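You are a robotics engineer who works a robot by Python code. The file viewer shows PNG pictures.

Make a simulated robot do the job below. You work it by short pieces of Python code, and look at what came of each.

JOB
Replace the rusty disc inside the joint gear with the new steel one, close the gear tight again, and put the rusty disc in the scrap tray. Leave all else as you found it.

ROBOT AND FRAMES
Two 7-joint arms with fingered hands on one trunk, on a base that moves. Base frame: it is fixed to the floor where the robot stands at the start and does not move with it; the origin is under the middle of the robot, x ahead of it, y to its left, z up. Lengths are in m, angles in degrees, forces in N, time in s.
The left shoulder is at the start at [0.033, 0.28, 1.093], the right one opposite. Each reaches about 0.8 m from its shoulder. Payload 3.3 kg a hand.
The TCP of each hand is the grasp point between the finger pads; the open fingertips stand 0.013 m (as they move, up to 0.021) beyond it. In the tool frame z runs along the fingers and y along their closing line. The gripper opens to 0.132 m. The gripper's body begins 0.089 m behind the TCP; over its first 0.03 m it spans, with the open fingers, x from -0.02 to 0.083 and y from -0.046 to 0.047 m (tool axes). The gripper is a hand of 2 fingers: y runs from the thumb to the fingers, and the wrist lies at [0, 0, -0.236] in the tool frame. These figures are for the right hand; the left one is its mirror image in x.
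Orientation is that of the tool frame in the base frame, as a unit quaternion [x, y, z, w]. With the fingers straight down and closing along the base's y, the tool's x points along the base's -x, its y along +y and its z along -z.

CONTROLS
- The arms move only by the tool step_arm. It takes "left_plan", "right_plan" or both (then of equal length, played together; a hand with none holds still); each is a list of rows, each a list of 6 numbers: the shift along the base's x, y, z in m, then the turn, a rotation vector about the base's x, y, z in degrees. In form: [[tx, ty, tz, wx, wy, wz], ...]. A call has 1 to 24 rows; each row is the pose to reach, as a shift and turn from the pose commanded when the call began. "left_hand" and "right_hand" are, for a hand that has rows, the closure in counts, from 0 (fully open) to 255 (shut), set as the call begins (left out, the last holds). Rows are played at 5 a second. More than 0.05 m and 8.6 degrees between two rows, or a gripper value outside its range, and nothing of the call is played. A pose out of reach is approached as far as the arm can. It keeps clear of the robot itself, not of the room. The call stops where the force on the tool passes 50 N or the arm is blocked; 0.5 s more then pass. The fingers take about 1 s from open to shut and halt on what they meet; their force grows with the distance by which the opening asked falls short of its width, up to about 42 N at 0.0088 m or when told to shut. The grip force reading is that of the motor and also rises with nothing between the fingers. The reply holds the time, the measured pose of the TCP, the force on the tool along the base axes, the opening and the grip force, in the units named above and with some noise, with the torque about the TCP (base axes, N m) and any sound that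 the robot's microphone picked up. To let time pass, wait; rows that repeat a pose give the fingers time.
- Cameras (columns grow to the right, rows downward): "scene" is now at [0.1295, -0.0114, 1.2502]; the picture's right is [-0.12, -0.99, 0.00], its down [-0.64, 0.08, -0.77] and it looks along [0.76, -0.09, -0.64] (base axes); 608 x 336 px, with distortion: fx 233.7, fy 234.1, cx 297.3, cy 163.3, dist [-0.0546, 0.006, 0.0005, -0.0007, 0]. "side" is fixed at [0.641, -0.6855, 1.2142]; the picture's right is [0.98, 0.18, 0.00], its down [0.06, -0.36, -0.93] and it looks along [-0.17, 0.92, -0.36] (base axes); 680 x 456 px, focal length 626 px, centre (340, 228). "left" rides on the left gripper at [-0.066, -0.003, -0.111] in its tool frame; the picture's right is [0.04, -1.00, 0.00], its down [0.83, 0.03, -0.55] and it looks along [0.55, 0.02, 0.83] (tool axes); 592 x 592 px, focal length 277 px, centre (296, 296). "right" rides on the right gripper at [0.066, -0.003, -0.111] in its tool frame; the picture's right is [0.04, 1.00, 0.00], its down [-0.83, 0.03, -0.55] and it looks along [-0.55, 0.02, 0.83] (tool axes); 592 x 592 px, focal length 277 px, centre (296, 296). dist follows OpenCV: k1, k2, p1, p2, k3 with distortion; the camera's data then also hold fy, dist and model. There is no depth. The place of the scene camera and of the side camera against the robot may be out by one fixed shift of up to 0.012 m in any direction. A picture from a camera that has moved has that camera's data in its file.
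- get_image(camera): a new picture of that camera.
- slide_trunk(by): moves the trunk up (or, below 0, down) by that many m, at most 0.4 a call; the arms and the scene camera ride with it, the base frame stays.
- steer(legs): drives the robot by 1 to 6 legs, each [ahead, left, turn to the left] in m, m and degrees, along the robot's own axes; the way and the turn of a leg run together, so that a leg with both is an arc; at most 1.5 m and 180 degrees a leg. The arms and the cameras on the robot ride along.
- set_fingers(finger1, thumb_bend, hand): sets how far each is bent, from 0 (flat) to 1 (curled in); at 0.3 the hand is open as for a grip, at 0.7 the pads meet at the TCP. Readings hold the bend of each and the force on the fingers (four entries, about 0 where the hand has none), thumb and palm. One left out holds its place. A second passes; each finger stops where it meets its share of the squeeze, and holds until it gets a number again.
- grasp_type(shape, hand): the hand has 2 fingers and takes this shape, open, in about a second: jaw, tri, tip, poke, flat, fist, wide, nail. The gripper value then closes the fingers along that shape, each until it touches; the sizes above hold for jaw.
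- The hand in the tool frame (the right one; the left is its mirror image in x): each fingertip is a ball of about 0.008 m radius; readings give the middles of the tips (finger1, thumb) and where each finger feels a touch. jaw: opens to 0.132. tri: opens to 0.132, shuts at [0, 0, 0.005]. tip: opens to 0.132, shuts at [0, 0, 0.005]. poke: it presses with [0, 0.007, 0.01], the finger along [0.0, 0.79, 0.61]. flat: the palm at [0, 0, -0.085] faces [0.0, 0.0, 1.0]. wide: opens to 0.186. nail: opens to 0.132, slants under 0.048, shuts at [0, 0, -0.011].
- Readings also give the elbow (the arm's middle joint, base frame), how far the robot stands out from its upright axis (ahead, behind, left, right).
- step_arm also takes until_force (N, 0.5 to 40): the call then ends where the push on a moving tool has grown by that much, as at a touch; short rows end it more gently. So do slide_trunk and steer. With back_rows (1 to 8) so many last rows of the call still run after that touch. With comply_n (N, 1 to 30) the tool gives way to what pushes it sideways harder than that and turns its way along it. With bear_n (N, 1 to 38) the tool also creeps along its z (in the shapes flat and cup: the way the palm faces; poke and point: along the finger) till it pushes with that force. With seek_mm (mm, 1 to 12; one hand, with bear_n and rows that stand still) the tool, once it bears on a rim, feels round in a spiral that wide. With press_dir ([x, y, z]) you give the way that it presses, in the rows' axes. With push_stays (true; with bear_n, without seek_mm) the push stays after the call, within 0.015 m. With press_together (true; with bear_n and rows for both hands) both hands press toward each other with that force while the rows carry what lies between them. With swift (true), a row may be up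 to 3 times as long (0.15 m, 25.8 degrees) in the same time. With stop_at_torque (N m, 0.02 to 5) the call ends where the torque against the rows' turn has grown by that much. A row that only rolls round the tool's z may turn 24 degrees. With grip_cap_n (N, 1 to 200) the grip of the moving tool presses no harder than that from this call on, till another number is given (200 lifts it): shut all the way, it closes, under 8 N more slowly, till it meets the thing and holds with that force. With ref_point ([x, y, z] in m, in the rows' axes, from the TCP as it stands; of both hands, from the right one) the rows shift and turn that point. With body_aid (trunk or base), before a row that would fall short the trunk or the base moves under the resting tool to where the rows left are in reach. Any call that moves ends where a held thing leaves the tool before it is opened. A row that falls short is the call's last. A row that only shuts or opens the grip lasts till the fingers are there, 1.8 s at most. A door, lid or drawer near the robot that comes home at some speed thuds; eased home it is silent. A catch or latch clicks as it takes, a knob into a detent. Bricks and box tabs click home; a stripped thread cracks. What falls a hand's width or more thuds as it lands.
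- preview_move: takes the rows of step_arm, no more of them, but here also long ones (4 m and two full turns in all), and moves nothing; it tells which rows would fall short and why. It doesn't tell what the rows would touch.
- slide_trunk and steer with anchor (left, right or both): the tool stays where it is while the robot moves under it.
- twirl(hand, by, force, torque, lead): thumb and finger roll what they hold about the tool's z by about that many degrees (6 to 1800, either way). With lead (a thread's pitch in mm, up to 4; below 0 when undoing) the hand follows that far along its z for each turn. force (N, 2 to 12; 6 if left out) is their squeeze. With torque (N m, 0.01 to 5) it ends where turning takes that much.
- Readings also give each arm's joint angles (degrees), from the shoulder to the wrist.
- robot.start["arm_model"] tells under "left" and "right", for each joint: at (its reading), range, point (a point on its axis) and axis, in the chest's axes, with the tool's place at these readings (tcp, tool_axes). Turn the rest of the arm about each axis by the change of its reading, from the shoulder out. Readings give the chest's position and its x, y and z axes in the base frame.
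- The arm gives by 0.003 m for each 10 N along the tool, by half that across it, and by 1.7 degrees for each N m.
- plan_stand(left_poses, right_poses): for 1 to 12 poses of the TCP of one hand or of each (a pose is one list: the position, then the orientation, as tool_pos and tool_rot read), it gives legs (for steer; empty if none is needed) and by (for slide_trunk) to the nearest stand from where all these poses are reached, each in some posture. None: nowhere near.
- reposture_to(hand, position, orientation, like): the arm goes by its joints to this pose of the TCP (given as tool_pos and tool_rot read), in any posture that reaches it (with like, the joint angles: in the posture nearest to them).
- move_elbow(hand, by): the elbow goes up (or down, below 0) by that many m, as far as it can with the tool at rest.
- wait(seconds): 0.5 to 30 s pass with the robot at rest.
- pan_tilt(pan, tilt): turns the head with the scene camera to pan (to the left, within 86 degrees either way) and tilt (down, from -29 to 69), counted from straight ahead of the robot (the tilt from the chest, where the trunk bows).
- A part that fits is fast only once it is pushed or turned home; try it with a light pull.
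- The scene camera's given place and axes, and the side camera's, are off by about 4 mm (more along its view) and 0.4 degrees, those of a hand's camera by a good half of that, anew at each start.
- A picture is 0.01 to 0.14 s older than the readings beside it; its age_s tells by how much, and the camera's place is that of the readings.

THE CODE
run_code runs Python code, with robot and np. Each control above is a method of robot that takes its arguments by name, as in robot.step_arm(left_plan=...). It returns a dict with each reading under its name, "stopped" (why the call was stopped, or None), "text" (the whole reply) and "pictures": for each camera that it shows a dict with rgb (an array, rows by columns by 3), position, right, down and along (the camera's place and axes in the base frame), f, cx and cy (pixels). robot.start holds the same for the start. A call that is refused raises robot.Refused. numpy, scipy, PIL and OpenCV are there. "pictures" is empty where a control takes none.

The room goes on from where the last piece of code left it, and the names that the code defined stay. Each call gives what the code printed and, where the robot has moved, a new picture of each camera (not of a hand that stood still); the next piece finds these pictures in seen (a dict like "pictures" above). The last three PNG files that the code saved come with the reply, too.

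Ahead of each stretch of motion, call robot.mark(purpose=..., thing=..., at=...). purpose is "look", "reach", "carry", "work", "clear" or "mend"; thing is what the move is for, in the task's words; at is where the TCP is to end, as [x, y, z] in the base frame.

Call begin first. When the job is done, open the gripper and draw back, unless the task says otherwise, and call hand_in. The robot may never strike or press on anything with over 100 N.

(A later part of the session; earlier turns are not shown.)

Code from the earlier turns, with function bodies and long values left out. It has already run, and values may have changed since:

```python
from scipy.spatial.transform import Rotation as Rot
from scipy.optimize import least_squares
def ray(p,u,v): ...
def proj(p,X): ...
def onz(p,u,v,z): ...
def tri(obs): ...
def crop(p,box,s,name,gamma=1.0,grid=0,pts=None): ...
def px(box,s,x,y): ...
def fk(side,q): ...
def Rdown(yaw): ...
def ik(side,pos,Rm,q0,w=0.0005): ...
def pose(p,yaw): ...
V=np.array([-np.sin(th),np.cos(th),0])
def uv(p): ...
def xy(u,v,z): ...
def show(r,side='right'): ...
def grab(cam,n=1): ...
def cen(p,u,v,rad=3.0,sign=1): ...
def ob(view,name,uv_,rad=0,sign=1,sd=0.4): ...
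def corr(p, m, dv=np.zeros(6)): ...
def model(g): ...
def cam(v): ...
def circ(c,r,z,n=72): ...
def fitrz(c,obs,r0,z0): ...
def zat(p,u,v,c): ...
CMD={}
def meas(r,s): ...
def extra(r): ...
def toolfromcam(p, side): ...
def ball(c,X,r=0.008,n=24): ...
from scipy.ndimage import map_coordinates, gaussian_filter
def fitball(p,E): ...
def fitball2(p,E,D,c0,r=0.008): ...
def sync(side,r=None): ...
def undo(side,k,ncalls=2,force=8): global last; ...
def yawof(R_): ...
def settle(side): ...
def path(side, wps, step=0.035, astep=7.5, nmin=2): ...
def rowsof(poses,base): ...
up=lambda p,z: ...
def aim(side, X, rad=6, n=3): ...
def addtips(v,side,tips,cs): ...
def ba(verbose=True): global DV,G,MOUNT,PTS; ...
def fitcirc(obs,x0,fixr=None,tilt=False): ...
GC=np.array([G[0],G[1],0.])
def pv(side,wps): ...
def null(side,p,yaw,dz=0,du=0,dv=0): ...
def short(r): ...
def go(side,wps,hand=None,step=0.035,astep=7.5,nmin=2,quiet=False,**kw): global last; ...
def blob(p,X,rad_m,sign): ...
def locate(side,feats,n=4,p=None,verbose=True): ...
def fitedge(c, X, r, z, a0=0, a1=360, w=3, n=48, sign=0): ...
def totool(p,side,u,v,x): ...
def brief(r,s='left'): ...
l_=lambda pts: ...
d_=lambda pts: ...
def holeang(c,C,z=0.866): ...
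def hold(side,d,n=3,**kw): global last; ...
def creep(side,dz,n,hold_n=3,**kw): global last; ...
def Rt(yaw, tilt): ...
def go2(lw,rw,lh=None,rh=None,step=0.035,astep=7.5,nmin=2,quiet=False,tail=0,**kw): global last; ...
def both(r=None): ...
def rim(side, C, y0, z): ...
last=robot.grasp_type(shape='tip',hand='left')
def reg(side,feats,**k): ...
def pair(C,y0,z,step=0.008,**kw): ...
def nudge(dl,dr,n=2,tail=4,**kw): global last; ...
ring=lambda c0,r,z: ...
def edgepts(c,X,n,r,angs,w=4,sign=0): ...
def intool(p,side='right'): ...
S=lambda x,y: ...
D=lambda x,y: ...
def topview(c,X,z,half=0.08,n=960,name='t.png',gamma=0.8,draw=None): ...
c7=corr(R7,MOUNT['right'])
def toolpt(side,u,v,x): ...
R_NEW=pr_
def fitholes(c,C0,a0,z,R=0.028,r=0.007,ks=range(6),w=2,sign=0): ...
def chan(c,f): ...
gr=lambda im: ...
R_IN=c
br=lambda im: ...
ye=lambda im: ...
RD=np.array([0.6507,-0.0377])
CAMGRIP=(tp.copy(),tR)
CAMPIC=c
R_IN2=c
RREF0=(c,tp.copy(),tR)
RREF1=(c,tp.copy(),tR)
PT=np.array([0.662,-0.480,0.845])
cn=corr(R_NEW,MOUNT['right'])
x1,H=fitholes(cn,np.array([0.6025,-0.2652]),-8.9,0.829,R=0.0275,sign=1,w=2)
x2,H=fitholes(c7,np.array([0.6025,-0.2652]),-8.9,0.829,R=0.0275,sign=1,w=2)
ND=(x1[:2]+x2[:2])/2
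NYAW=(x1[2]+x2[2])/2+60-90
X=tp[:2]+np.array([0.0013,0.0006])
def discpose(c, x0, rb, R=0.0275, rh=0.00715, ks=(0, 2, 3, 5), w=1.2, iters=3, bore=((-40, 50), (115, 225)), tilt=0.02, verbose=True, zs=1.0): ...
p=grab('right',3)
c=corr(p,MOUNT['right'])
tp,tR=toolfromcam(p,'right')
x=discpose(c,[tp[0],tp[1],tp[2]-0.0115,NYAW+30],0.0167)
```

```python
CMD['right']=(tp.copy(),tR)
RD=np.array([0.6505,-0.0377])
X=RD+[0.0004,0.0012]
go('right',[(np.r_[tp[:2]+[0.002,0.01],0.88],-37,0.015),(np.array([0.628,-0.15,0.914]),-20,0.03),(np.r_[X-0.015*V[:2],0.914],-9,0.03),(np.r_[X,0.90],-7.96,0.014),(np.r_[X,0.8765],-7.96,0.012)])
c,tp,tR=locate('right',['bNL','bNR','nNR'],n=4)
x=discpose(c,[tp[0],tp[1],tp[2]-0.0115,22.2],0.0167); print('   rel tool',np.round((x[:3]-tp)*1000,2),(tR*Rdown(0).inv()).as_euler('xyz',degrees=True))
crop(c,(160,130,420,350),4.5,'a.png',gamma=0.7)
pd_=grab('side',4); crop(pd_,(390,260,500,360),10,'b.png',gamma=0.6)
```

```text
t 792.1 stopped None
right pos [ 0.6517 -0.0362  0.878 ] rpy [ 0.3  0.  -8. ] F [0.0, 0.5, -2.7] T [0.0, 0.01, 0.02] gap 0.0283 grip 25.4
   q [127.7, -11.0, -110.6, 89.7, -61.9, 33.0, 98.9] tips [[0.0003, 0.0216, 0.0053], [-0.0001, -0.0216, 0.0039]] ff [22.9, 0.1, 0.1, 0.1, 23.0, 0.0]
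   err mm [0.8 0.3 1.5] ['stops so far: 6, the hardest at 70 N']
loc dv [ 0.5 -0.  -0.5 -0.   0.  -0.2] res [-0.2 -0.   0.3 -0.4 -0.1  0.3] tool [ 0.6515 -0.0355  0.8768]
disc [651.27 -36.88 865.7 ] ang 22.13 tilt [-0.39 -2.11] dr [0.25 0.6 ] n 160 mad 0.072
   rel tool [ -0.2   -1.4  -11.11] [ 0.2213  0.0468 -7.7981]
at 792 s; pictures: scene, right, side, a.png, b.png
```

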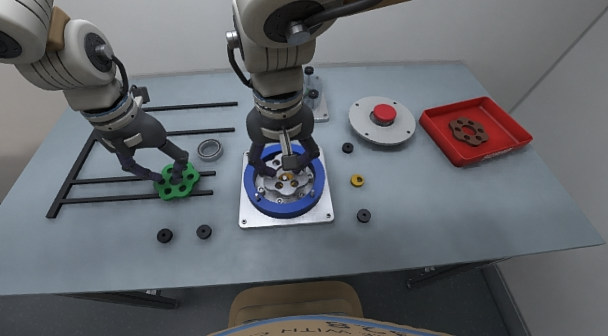

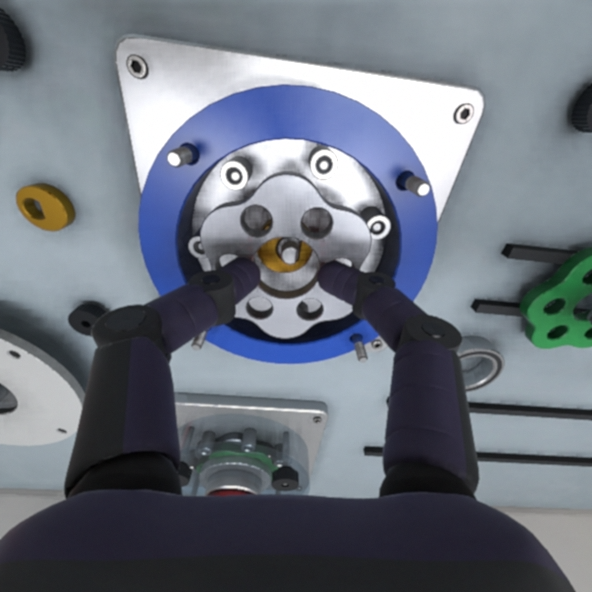

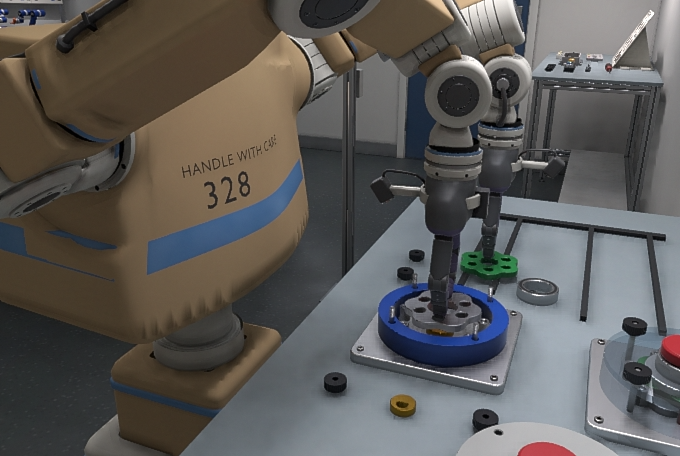

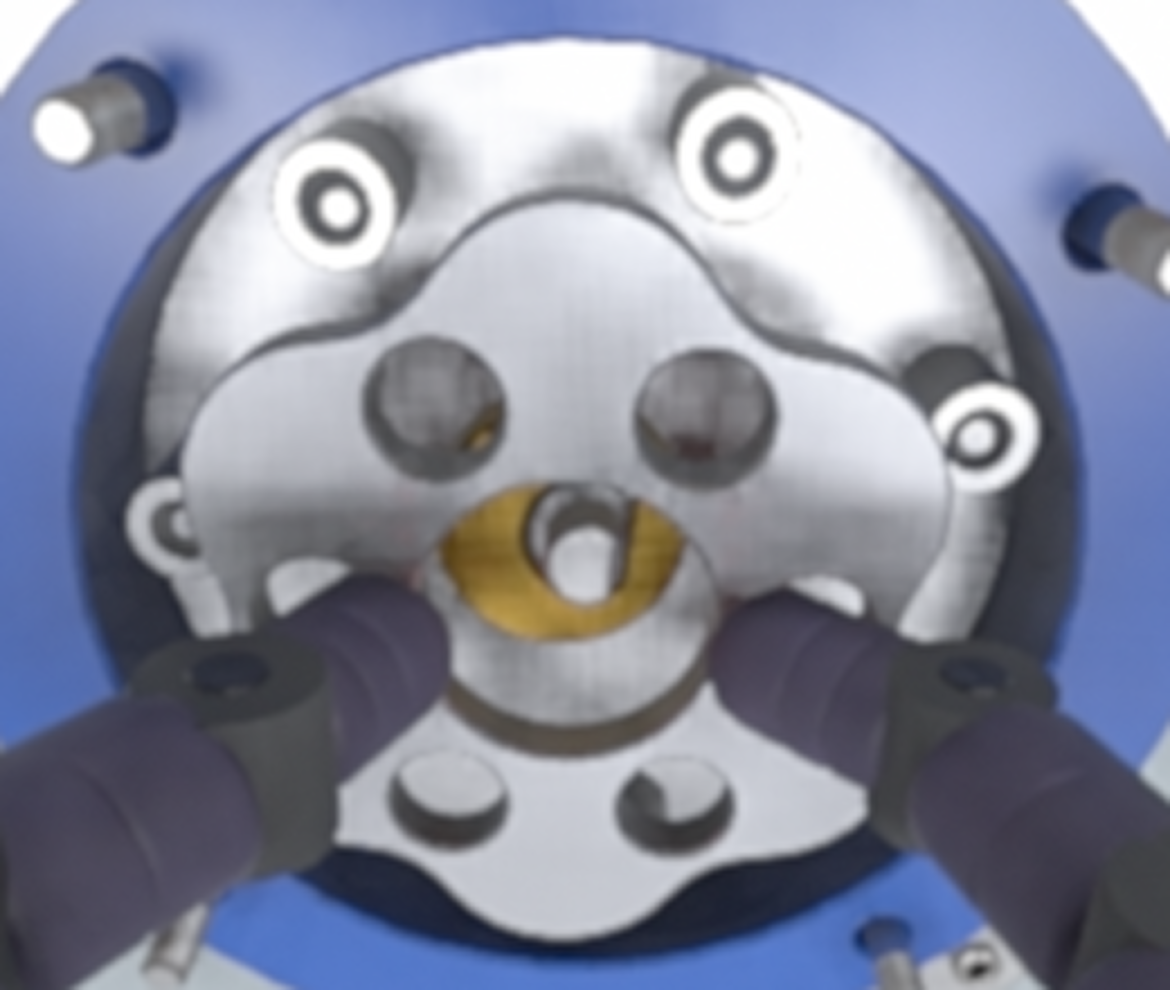

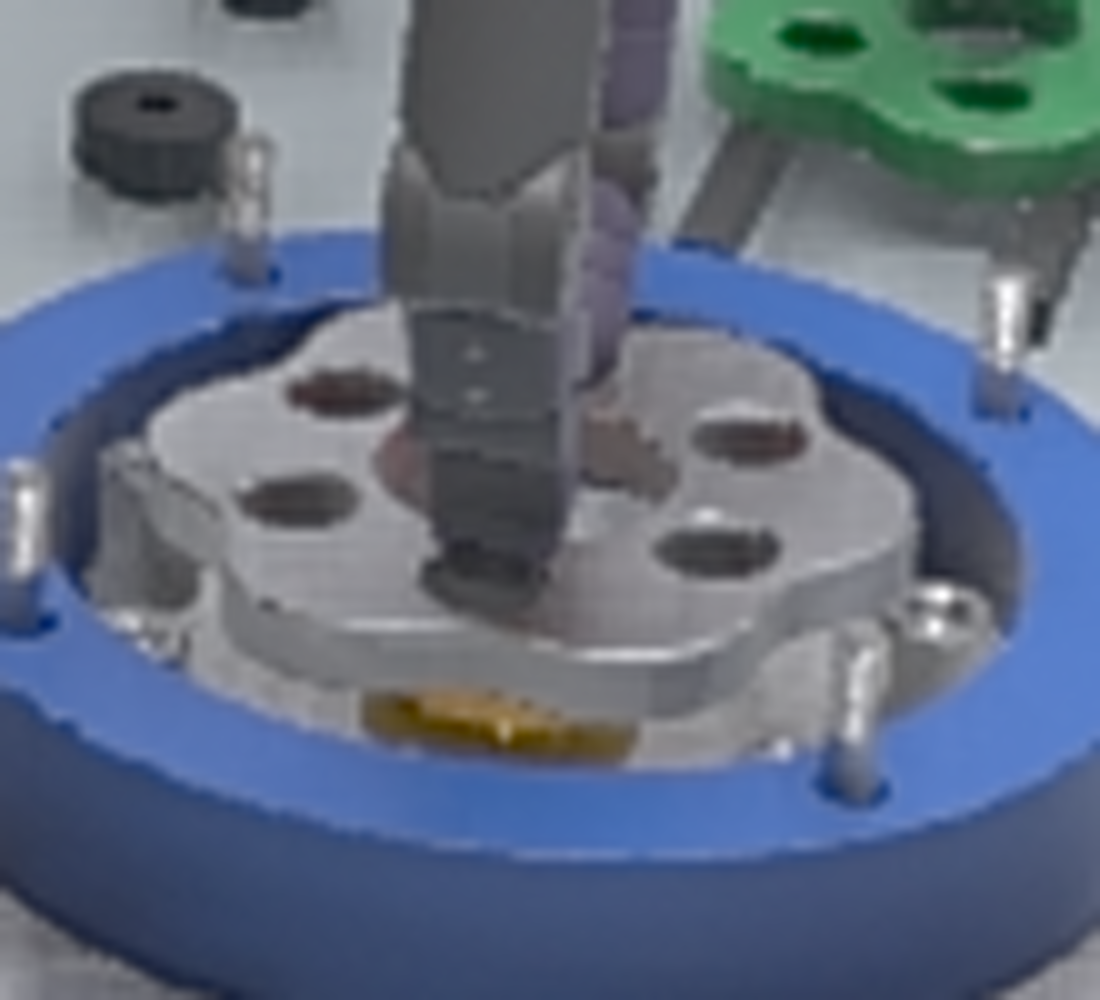

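```python
CMD['right']=(tp.copy(),CMD['right'][1])
Rn=Rot.from_rotvec(np.radians([0,1.0,0]))*CMD['right'][1]
X=tp[:2]+np.array([0.6504,-0.03775])-x[:2]+[0.0002,0]
go('right',[(np.r_[X,0.873],Rn)],step=0.002)
c,tp,tR=locate('right',['bNL','bNR','nNR'],n=3)
x=discpose(c,[tp[0],tp[1],tp[2]-0.0115,22.2],0.0167)
CMD['right']=(tp.copy(),CMD['right'][1])
d=np.array([0.6504,-0.03775])-x[:2]; print('corr',d*1000)
X=tp[:2]+d
go('right',[(np.r_[X,tp[2]-0.001],None),(np.r_[X,0.850],None)],step=0.002,until_force=2.5)
c,tp,tR=locate('right',['bNL','bNR','nNR'],n=3)
x=discpose(c,[tp[0],tp[1],tp[2]-0.0115,22.2],0.0167)
crop(c,(160,130,420,350),4.5,'a.png',gamma=0.7)
pd_=grab('side',4); crop(pd_,(390,260,500,360),10,'b.png',gamma=0.6)
```

```text
t 793.4 stopped None
right pos [ 0.6508 -0.0387  0.8727] rpy [-0.1  0.9 -8.1] F [0.2, -0.7, -2.6] T [0.02, -0.01, 0.0] gap 0.0283 grip 25.3
   q [127.0, -11.1, -111.1, 89.2, -62.0, 33.6, 98.2] tips [[0.0003, 0.0216, 0.0053], [-0.0001, -0.0216, 0.0039]] ff [22.8, 0.1, 0.0, 0.1, 23.1, 0.0]
   err mm [ 0.  -2.4 -0.3] ['stops so far: 6, the hardest at 70 N']
loc dv [ 0.7 -0.3  0.6 -0.1  0.2 -0. ] res [-0.  -0.  -0.1 -0.5  0.   0.7] tool [ 0.6497 -0.0379  0.8729]
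disc [649.48 -39.43 861.39] ang 22.13 tilt [-0.31 -1.33] dr [0.3  0.66] n 160 mad 0.061
corr [0.9183 1.6777]
t 796.5 stopped stopped in row 13 (right hand): the force on the tool changed by as much as was asked; the commanded pose now lies on the row's line, as far along as the tool got
right pos [ 0.6515 -0.0363  0.8556] rpy [-0.1  0.9 -8.1] F [-0.7, -0.5, -3.3] T [0.01, 0.02, -0.02] gap 0.0283 grip 25.4
   q [124.6, -11.9, -112.0, 88.8, -61.3, 31.4, 98.5] tips [[0.0003, 0.0216, 0.0053], [-0.0001, -0.0216, 0.0039]] ff [23.0, 0.0, 0.0, 0.0, 23.8, 0.1]
   err mm [ 0.8 -0.   5.6] ['stops so far: 6, the hardest at 70 N', "stopped in row 13 (right hand): the force on the tool changed by as much as was asked; the commanded pose now lies on the row's line, as far along as the tool got"]
loc dv [ 0.5 -1.7  0.2  0.1  0.   0.6] res [-0.  -0.7  0.3  0.  -0.3  0.5] tool [ 0.6509 -0.0361  0.855 ]
disc [650.48 -37.71 843.74] ang 21.96 tilt [-0.23 -1.37] dr [0.26 0.58] n 160 mad 0.074
at 796 s; pictures: scene, right, side, a.png, b.png
```

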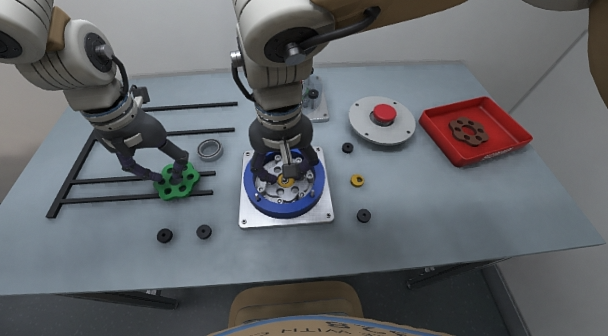

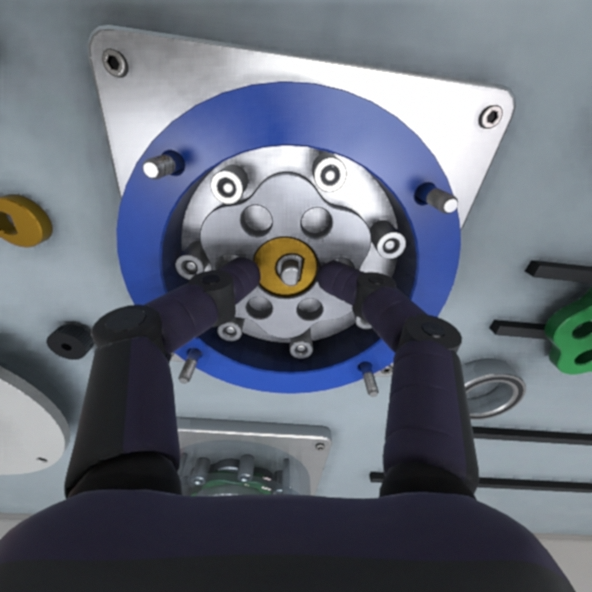

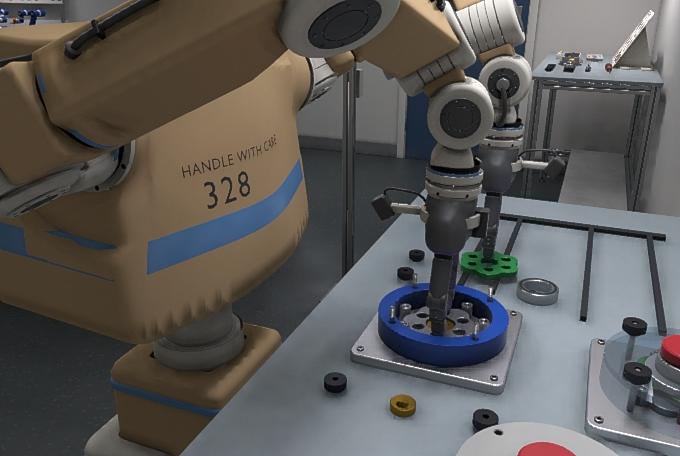

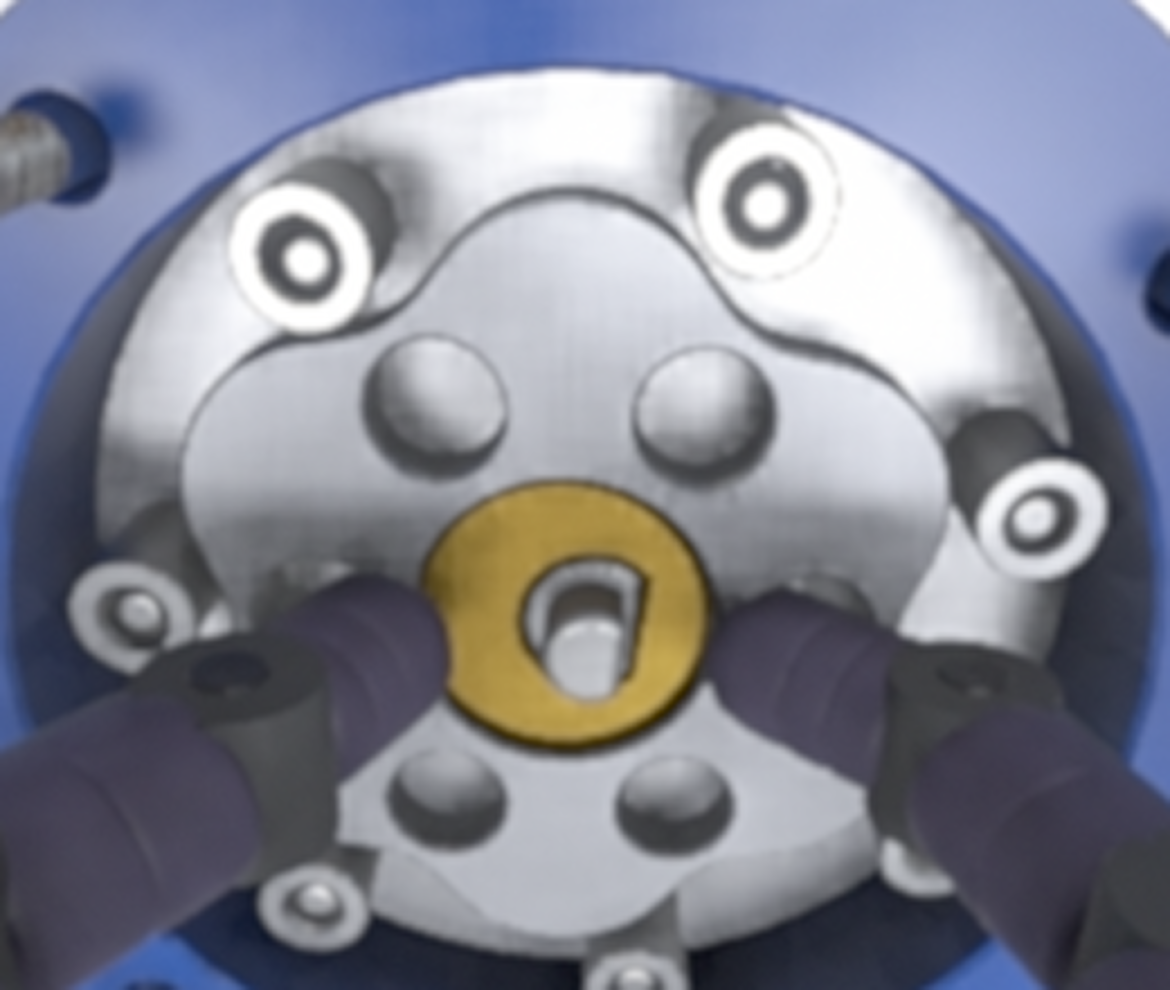

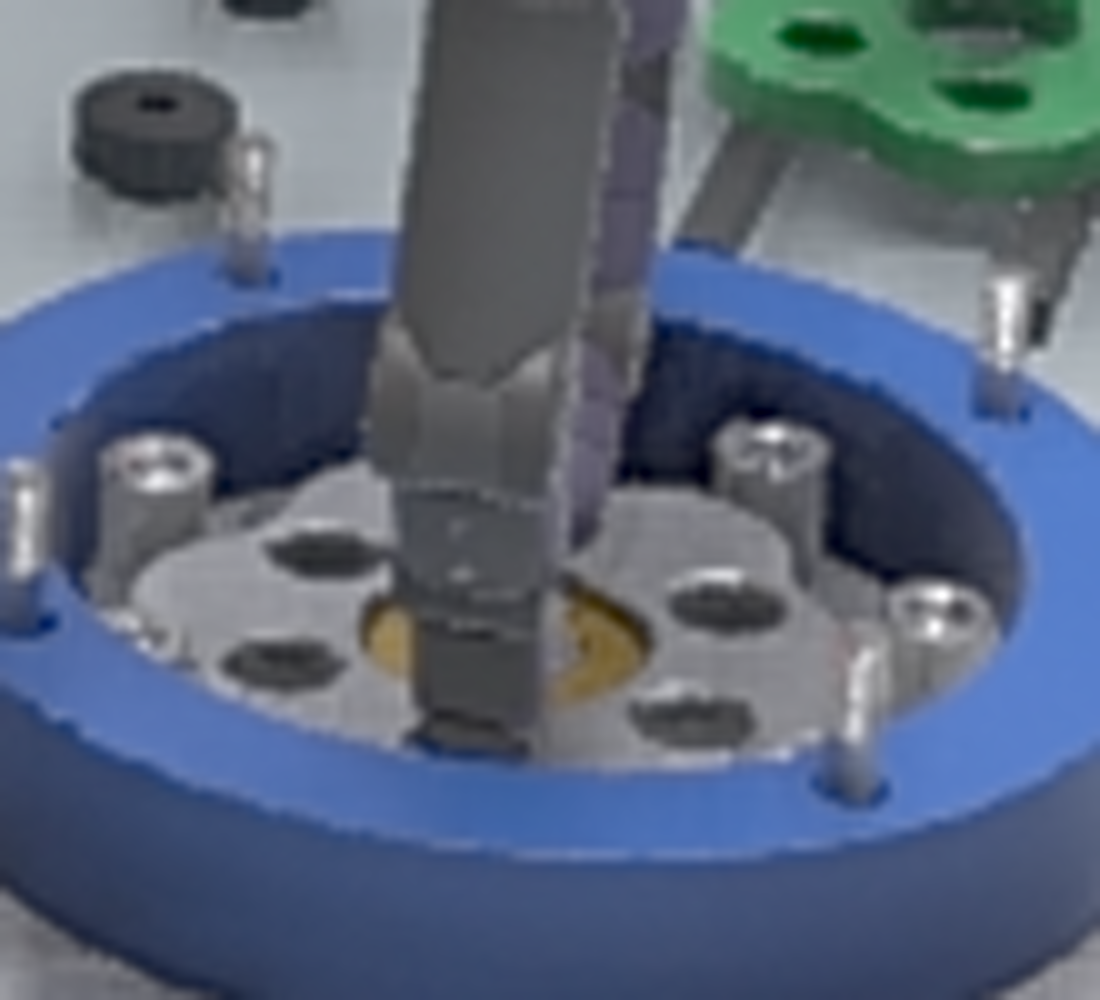

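```python
creep('right',-0.0042,3,2)
c,tp,tR=locate('right',['bNL','bNR','nNR'],n=3)
x=discpose(c,[tp[0],tp[1],tp[2]-0.0115,22.2],0.0167)
pd_=grab('side',4); crop(pd_,(390,260,500,360),10,'b.png',gamma=0.6)
```

```text
797.5 pos [0.6525, -0.0365, 0.8521] mF [0.08, 0.21, 1.23] T [0.0, 0.02, -0.02] gap 0.0281 grip 25.0 ff 26.6 26.1
     tips [[0.4, 20.9, 4.9], [-0.1, -21.6, 3.9]] touch [[0.1, 20.6, 14.1], [0.4, -24.7, 13.1]] None
loc dv [ 0.8 -0.2 -1.4  0.1 -0.   0.1] res [-0.2 -0.2  1.  -0.2 -0.3  0.3] tool [ 0.6511 -0.0358  0.8526]
disc [650.7  -37.59 841.66] ang 22.09 tilt [-0.47  0.45] dr [0.14 0.61] n 160 mad 0.108
at 798 s; pictures: scene, side, b.png
```

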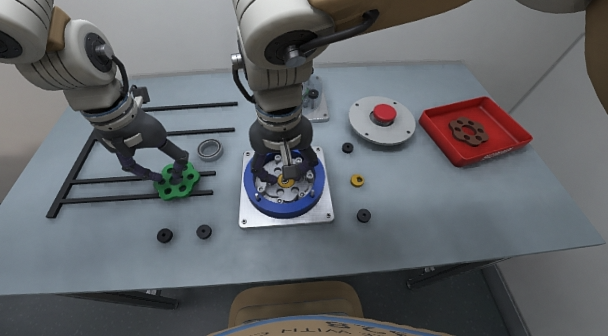

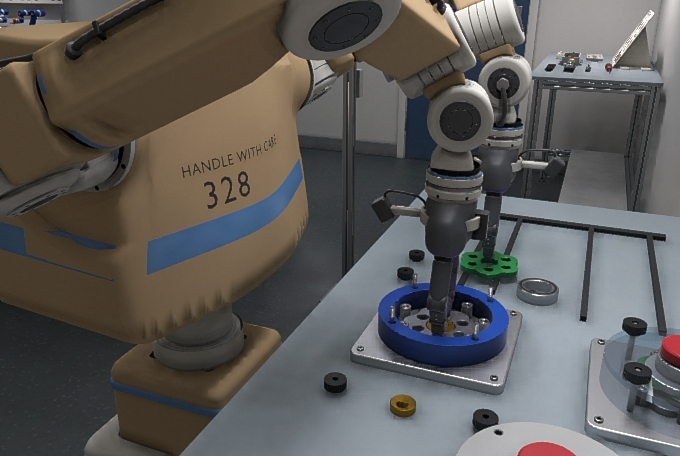

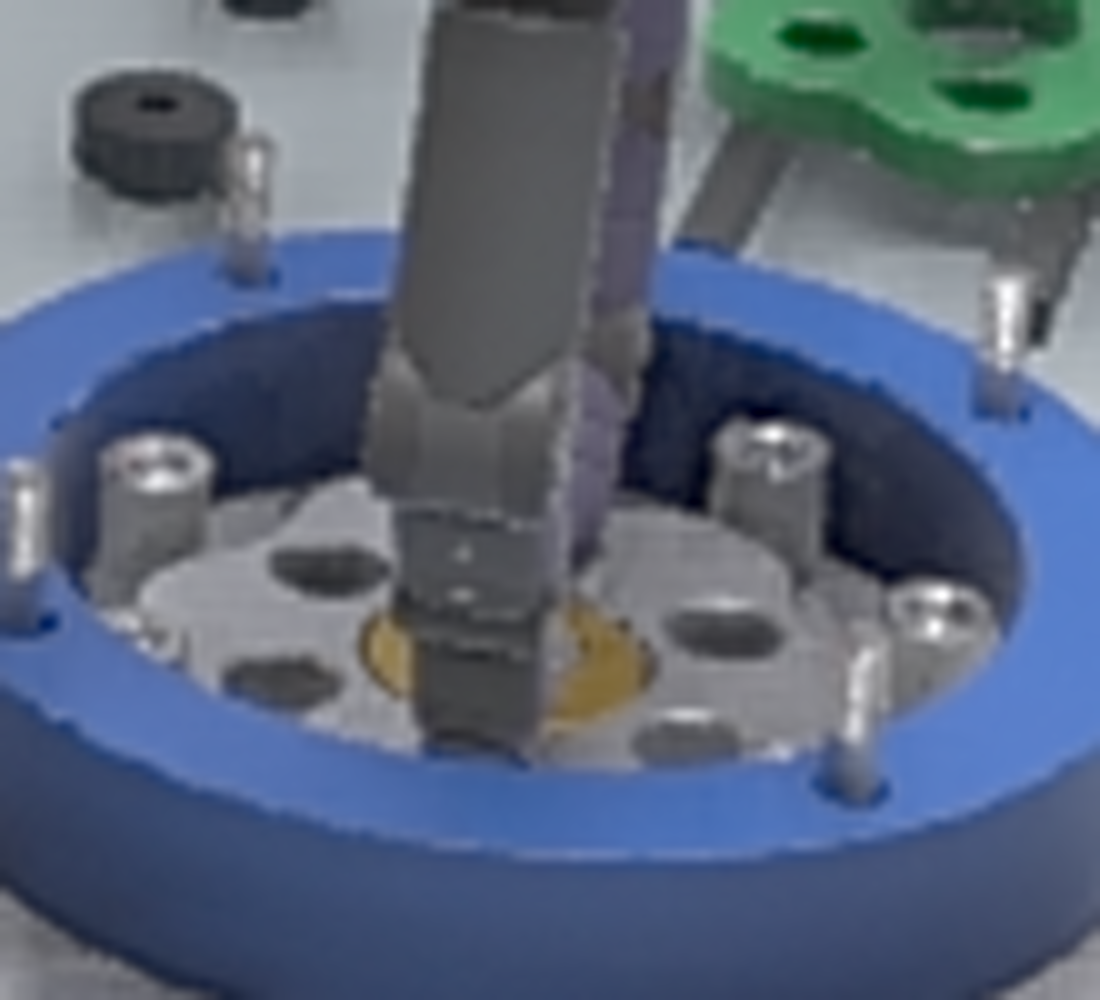

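```python
robot.mark(purpose='clear',thing='new steel disc',at=[RD[0],RD[1],0.89])
CMD['right']=(tp+[0,0,-0.0005],CMD['right'][1])
hold('right',[0,0,0.0005],1,right_hand=184)
CP=np.array([0.6186,-0.1709])
robot.mark(purpose='reach',thing='brass cam',at=[CP[0],CP[1],0.840])
go('right',[(np.r_[CMD['right'][0][:2],0.885],-8,0.016),(xy(0.643,0.06,0.903),-9.5,0.025),(xy(0.642,-0.015,0.898),-12,0.03),(np.r_[CP,0.872],-12.3,0.02),(np.r_[CP,0.851],-12.3,0.012)])
p=grab('right',6); c=corr(p,MOUNT['right']); tp,tR=toolfromcam(p,'right'); print(tp,(tR*Rdown(0).inv()).as_euler('xyz',degrees=True))
print(fitedge(chan(c,ye),CP,0.0129,0.8287,a0=-80,a1=60,w=3,sign=-1), fitedge(c,CP,0.0129,0.8287,a0=120,a1=220,w=2,sign=-1))
topview(c,CP,0.8287,half=0.025,name='a.png'); print(last['right_fingertips'])
cs=corr(grab('scene',8),MOUNT['scene']); topview(cs,GC,0.8415,half=0.065,name='b.png');
```

```text
798.6 pos [0.6506, -0.0368, 0.852] rpy [-0.1  0.9 -8.1] mF None T [0.02, 0.02, -0.02] gap 0.0372 grip 0.1 ff 1.0 0.1
     tips [[-1.0, 26.3, 6.6], [0.3, -27.9, 4.7]] touch [[4.2, 31.7, 11.7], None] None
t 801.5 stopped None
right pos [ 0.6192 -0.1712  0.8497] rpy [  0.4  -0.1 -12.4] F [0.4, -0.3, -1.1] T [-0.04, 0.04, -0.02] gap 0.0355 grip 0.0
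   q [124.6, 14.7, -113.7, 115.1, -63.2, 20.4, 99.2] tips [[-0.001, 0.0263, 0.0066], [-0.0007, -0.0269, 0.0057]] ff [0.0, 0.1, 0.1, 0.0, 0.0, 0.0]
   err mm [ 0.6 -0.3 -1.3] ['stops so far: 6, the hardest at 70 N']
[ 0.6172 -0.1708  0.8495] [  0.2641   0.1117 -12.0261]
(array([ 0.6146, -0.172 ,  0.014 ]), np.float64(0.14338656049189477)) (array([ 0.6142, -0.1716,  0.0101]), np.float64(0.1755353266219761))
[[-0.001, 0.0263, 0.0066], [-0.0007, -0.0269, 0.0057]]
at 801 s; pictures: scene, right, side, a.png, b.png
```

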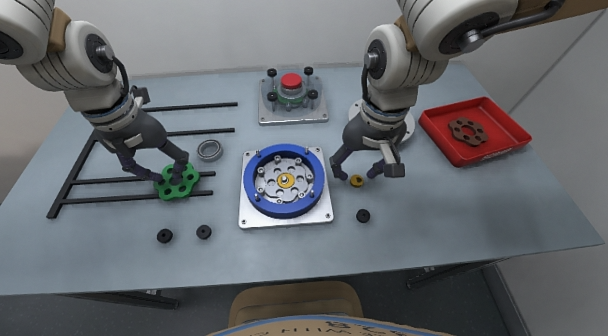

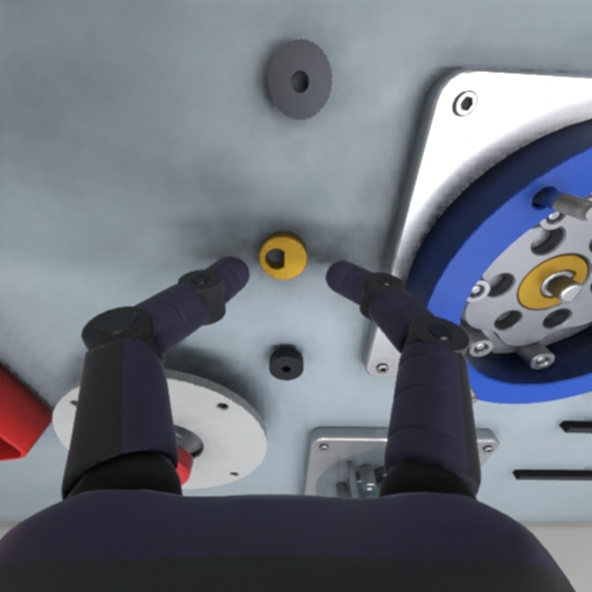

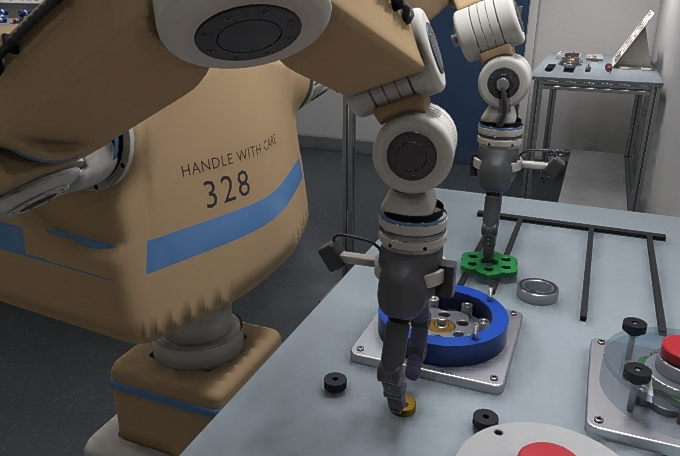

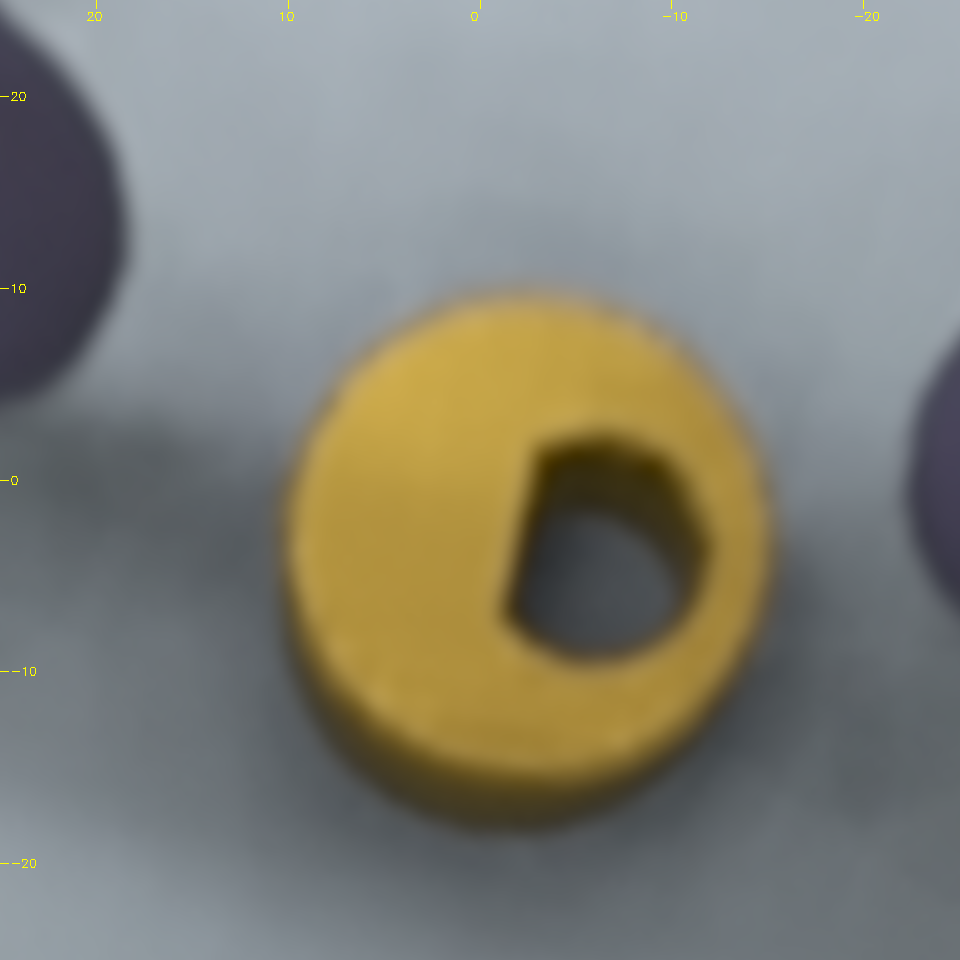

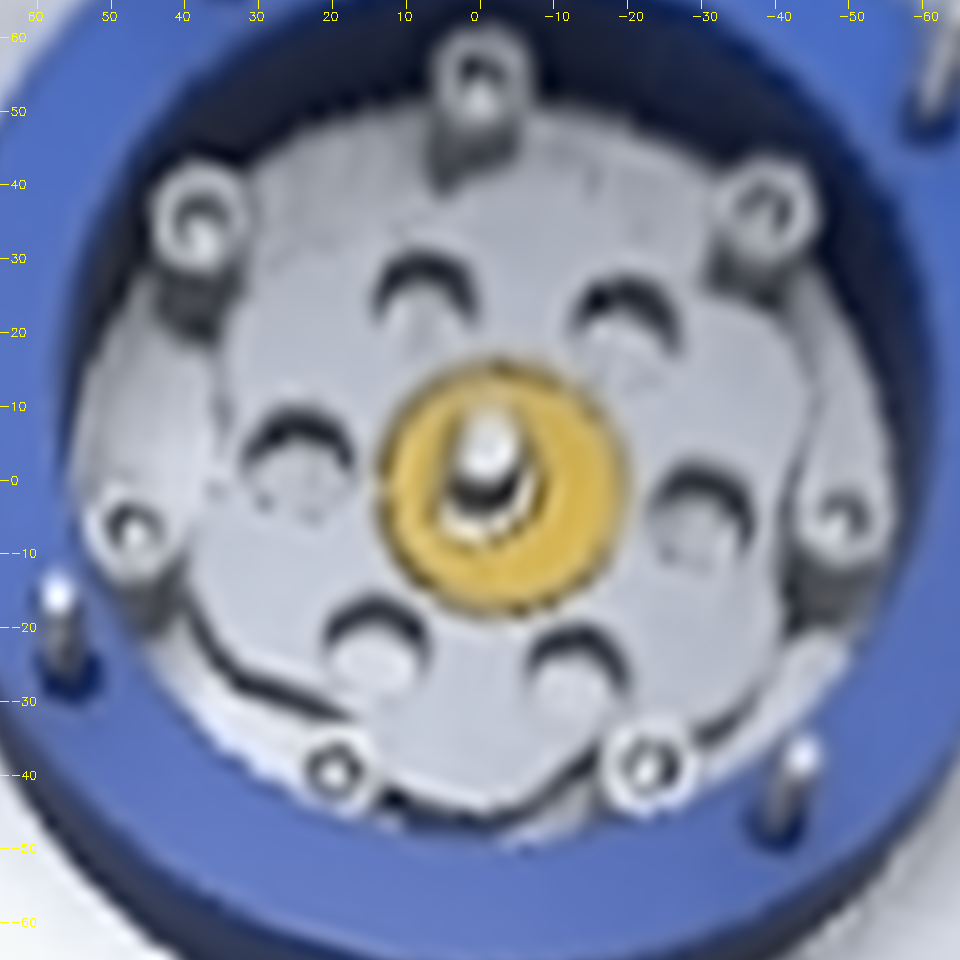

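```python
CMD['right']=(tp.copy(),CMD['right'][1])
X=np.array([0.6163,-0.1735])
go('right',[(np.r_[X,0.844],None,0.003),(np.r_[X,0.8392],None,0.003)])
hold('right',[0,0,0],4,right_hand=243,grip_cap_n=16)
p=grab('right',4); c=corr(p,MOUNT['right']); crop(c,(160,150,420,350),4.5,'a.png',gamma=0.7); print(toolfromcam(p,'right')[0])
```

```text
t 803.7 stopped None
right pos [ 0.6182 -0.1736  0.8395] rpy [  0.4  -0.1 -12.4] F [0.4, 0.6, 0.1] T [0.0, 0.03, -0.03] gap 0.0355 grip 0.1
   q [123.2, 14.9, -114.4, 115.5, -62.9, 18.6, 99.0] tips [[-0.001, 0.0263, 0.0066], [-0.0007, -0.0269, 0.0057]] ff [0.1, 0.0, 0.0, 0.1, 0.0, 0.0]
   err mm [ 1.9 -0.1  0.3] ['stops so far: 6, the hardest at 70 N']
805.4 pos [0.6183, -0.1744, 0.8405] rpy [  0.4  -0.2 -12.4] mF [-0.14, 0.24, 3.19] T [-0.03, 0.0, -0.05] gap 0.0113 grip 13.3 ff 10.6 11.8
     tips [[0.5, 12.9, 5.7], [0.0, -13.0, 3.9]] touch [[0.2, 11.8, 13.9], [0.5, -13.8, 12.9]] None
[ 0.6178 -0.1729  0.8413]
at 805 s; pictures: scene, right, side, a.png
```

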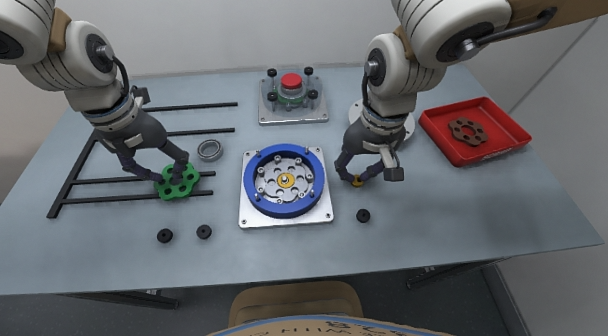

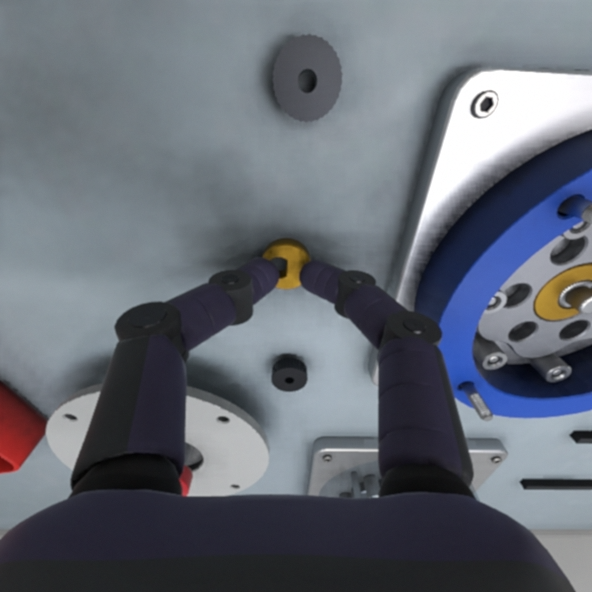

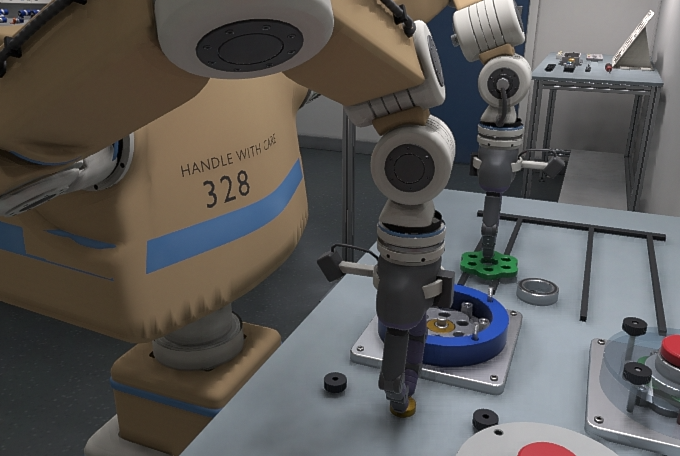

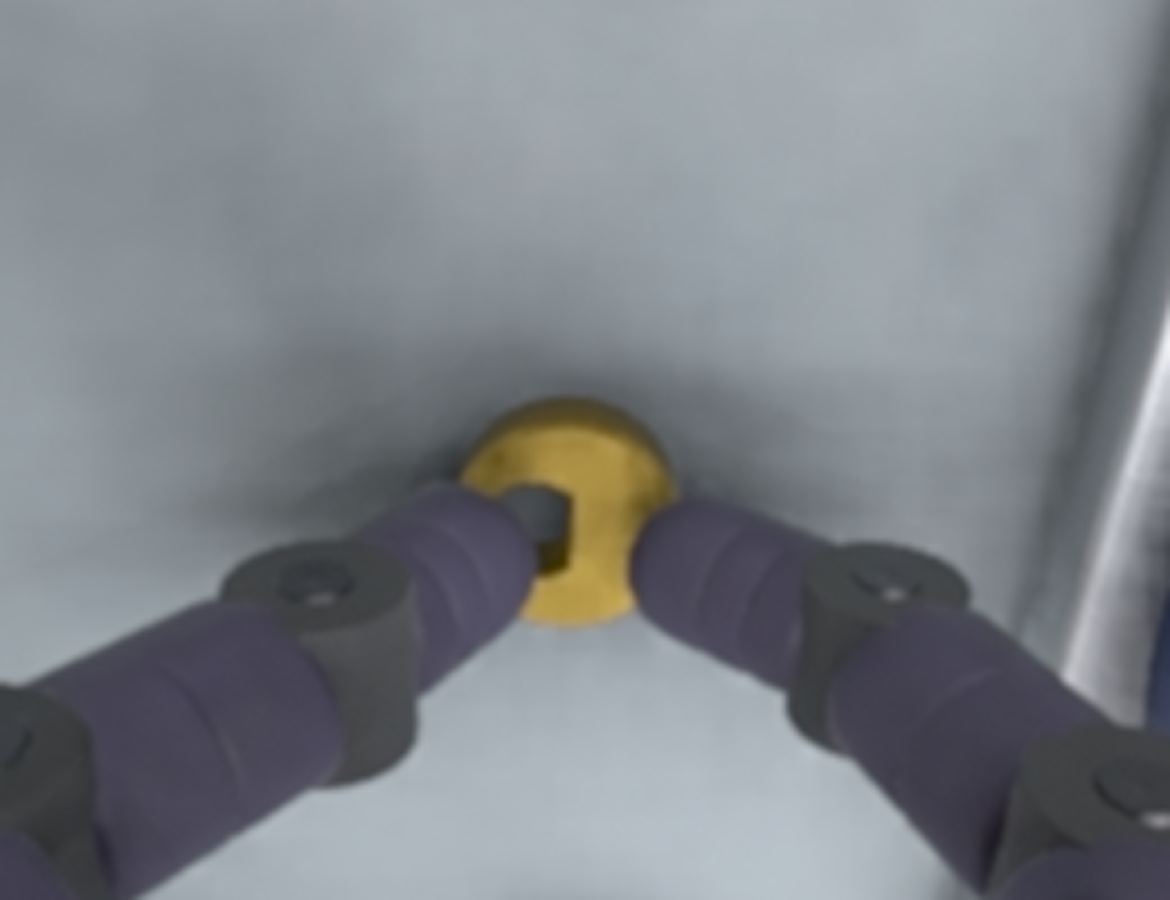

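```python
X=np.array([0.6531,-0.0303])
robot.mark(purpose='carry',thing='brass cam, back onto its shaft',at=[X[0],X[1],0.862])
creep('right',0.008,4,0)
if not last['stopped']:
    CMD['right']=(meas(last,'right')[0],CMD['right'][1])
    go('right',[(xy(0.642,-0.034,0.88),None,0.015),(xy(0.643,0.01,0.903),None,0.025),(np.r_[X-0.012*V[:2],0.903],None,0.03),(np.r_[X,0.89],None,0.012),(np.r_[X,0.874],None,0.009)])
    c,tp,tR=locate('right',['bNL','bNR','nNL','nNR'],n=4)
    crop(c,(240,220,340,310),11,'a.png',gamma=0.7); crop(CAMPIC,(240,220,340,310),11,'c.png',gamma=0.7)
    pd_=grab('side',4); crop(pd_,(410,280,480,345),14,'b.png',gamma=0.6)
    print((tR*Rdown(0).inv()).as_euler('xyz',degrees=True),(CAMGRIP[1]*Rdown(0).inv()).as_euler('xyz',degrees=True))
```

```text
806.6 pos [0.6187, -0.1741, 0.8471] mF None T [0.02, -0.01, 0.0] gap 0.0102 grip 15.5 ff 13.9 14.9
     tips [[0.5, 12.9, 5.7], [0.0, -13.0, 3.9]] touch [[-0.1, 11.5, 14.1], [0.3, -13.9, 12.9]] None
t 809.6 stopped None
right pos [ 0.6517 -0.0285  0.8741] rpy [  0.2   0.  -12.5] F [-0.4, 0.6, -0.2] T [0.0, 0.0, -0.04] gap 0.0102 grip 15.8
   q [126.2, -12.4, -109.4, 87.7, -63.8, 32.3, 102.6] tips [[0.0005, 0.0129, 0.0057], [0.0, -0.013, 0.0039]] ff [13.6, 0.0, 0.0, 0.0, 14.1, 0.0]
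   err mm [-1.4  1.8  0.1] ['stops so far: 6, the hardest at 70 N']
loc dv [0.8 0.3 0.7 0.1 0.  0.6] res [-0.1 -0.7  0.2 -0.   0.2  0.1 -0.3  0.5] tool [ 0.6516 -0.0283  0.8739]
[  0.0582   0.0804 -12.4119] [  0.1156  -0.0851 -12.0927]
at 810 s; pictures: scene, right, side, a.png, c.png, b.png
```

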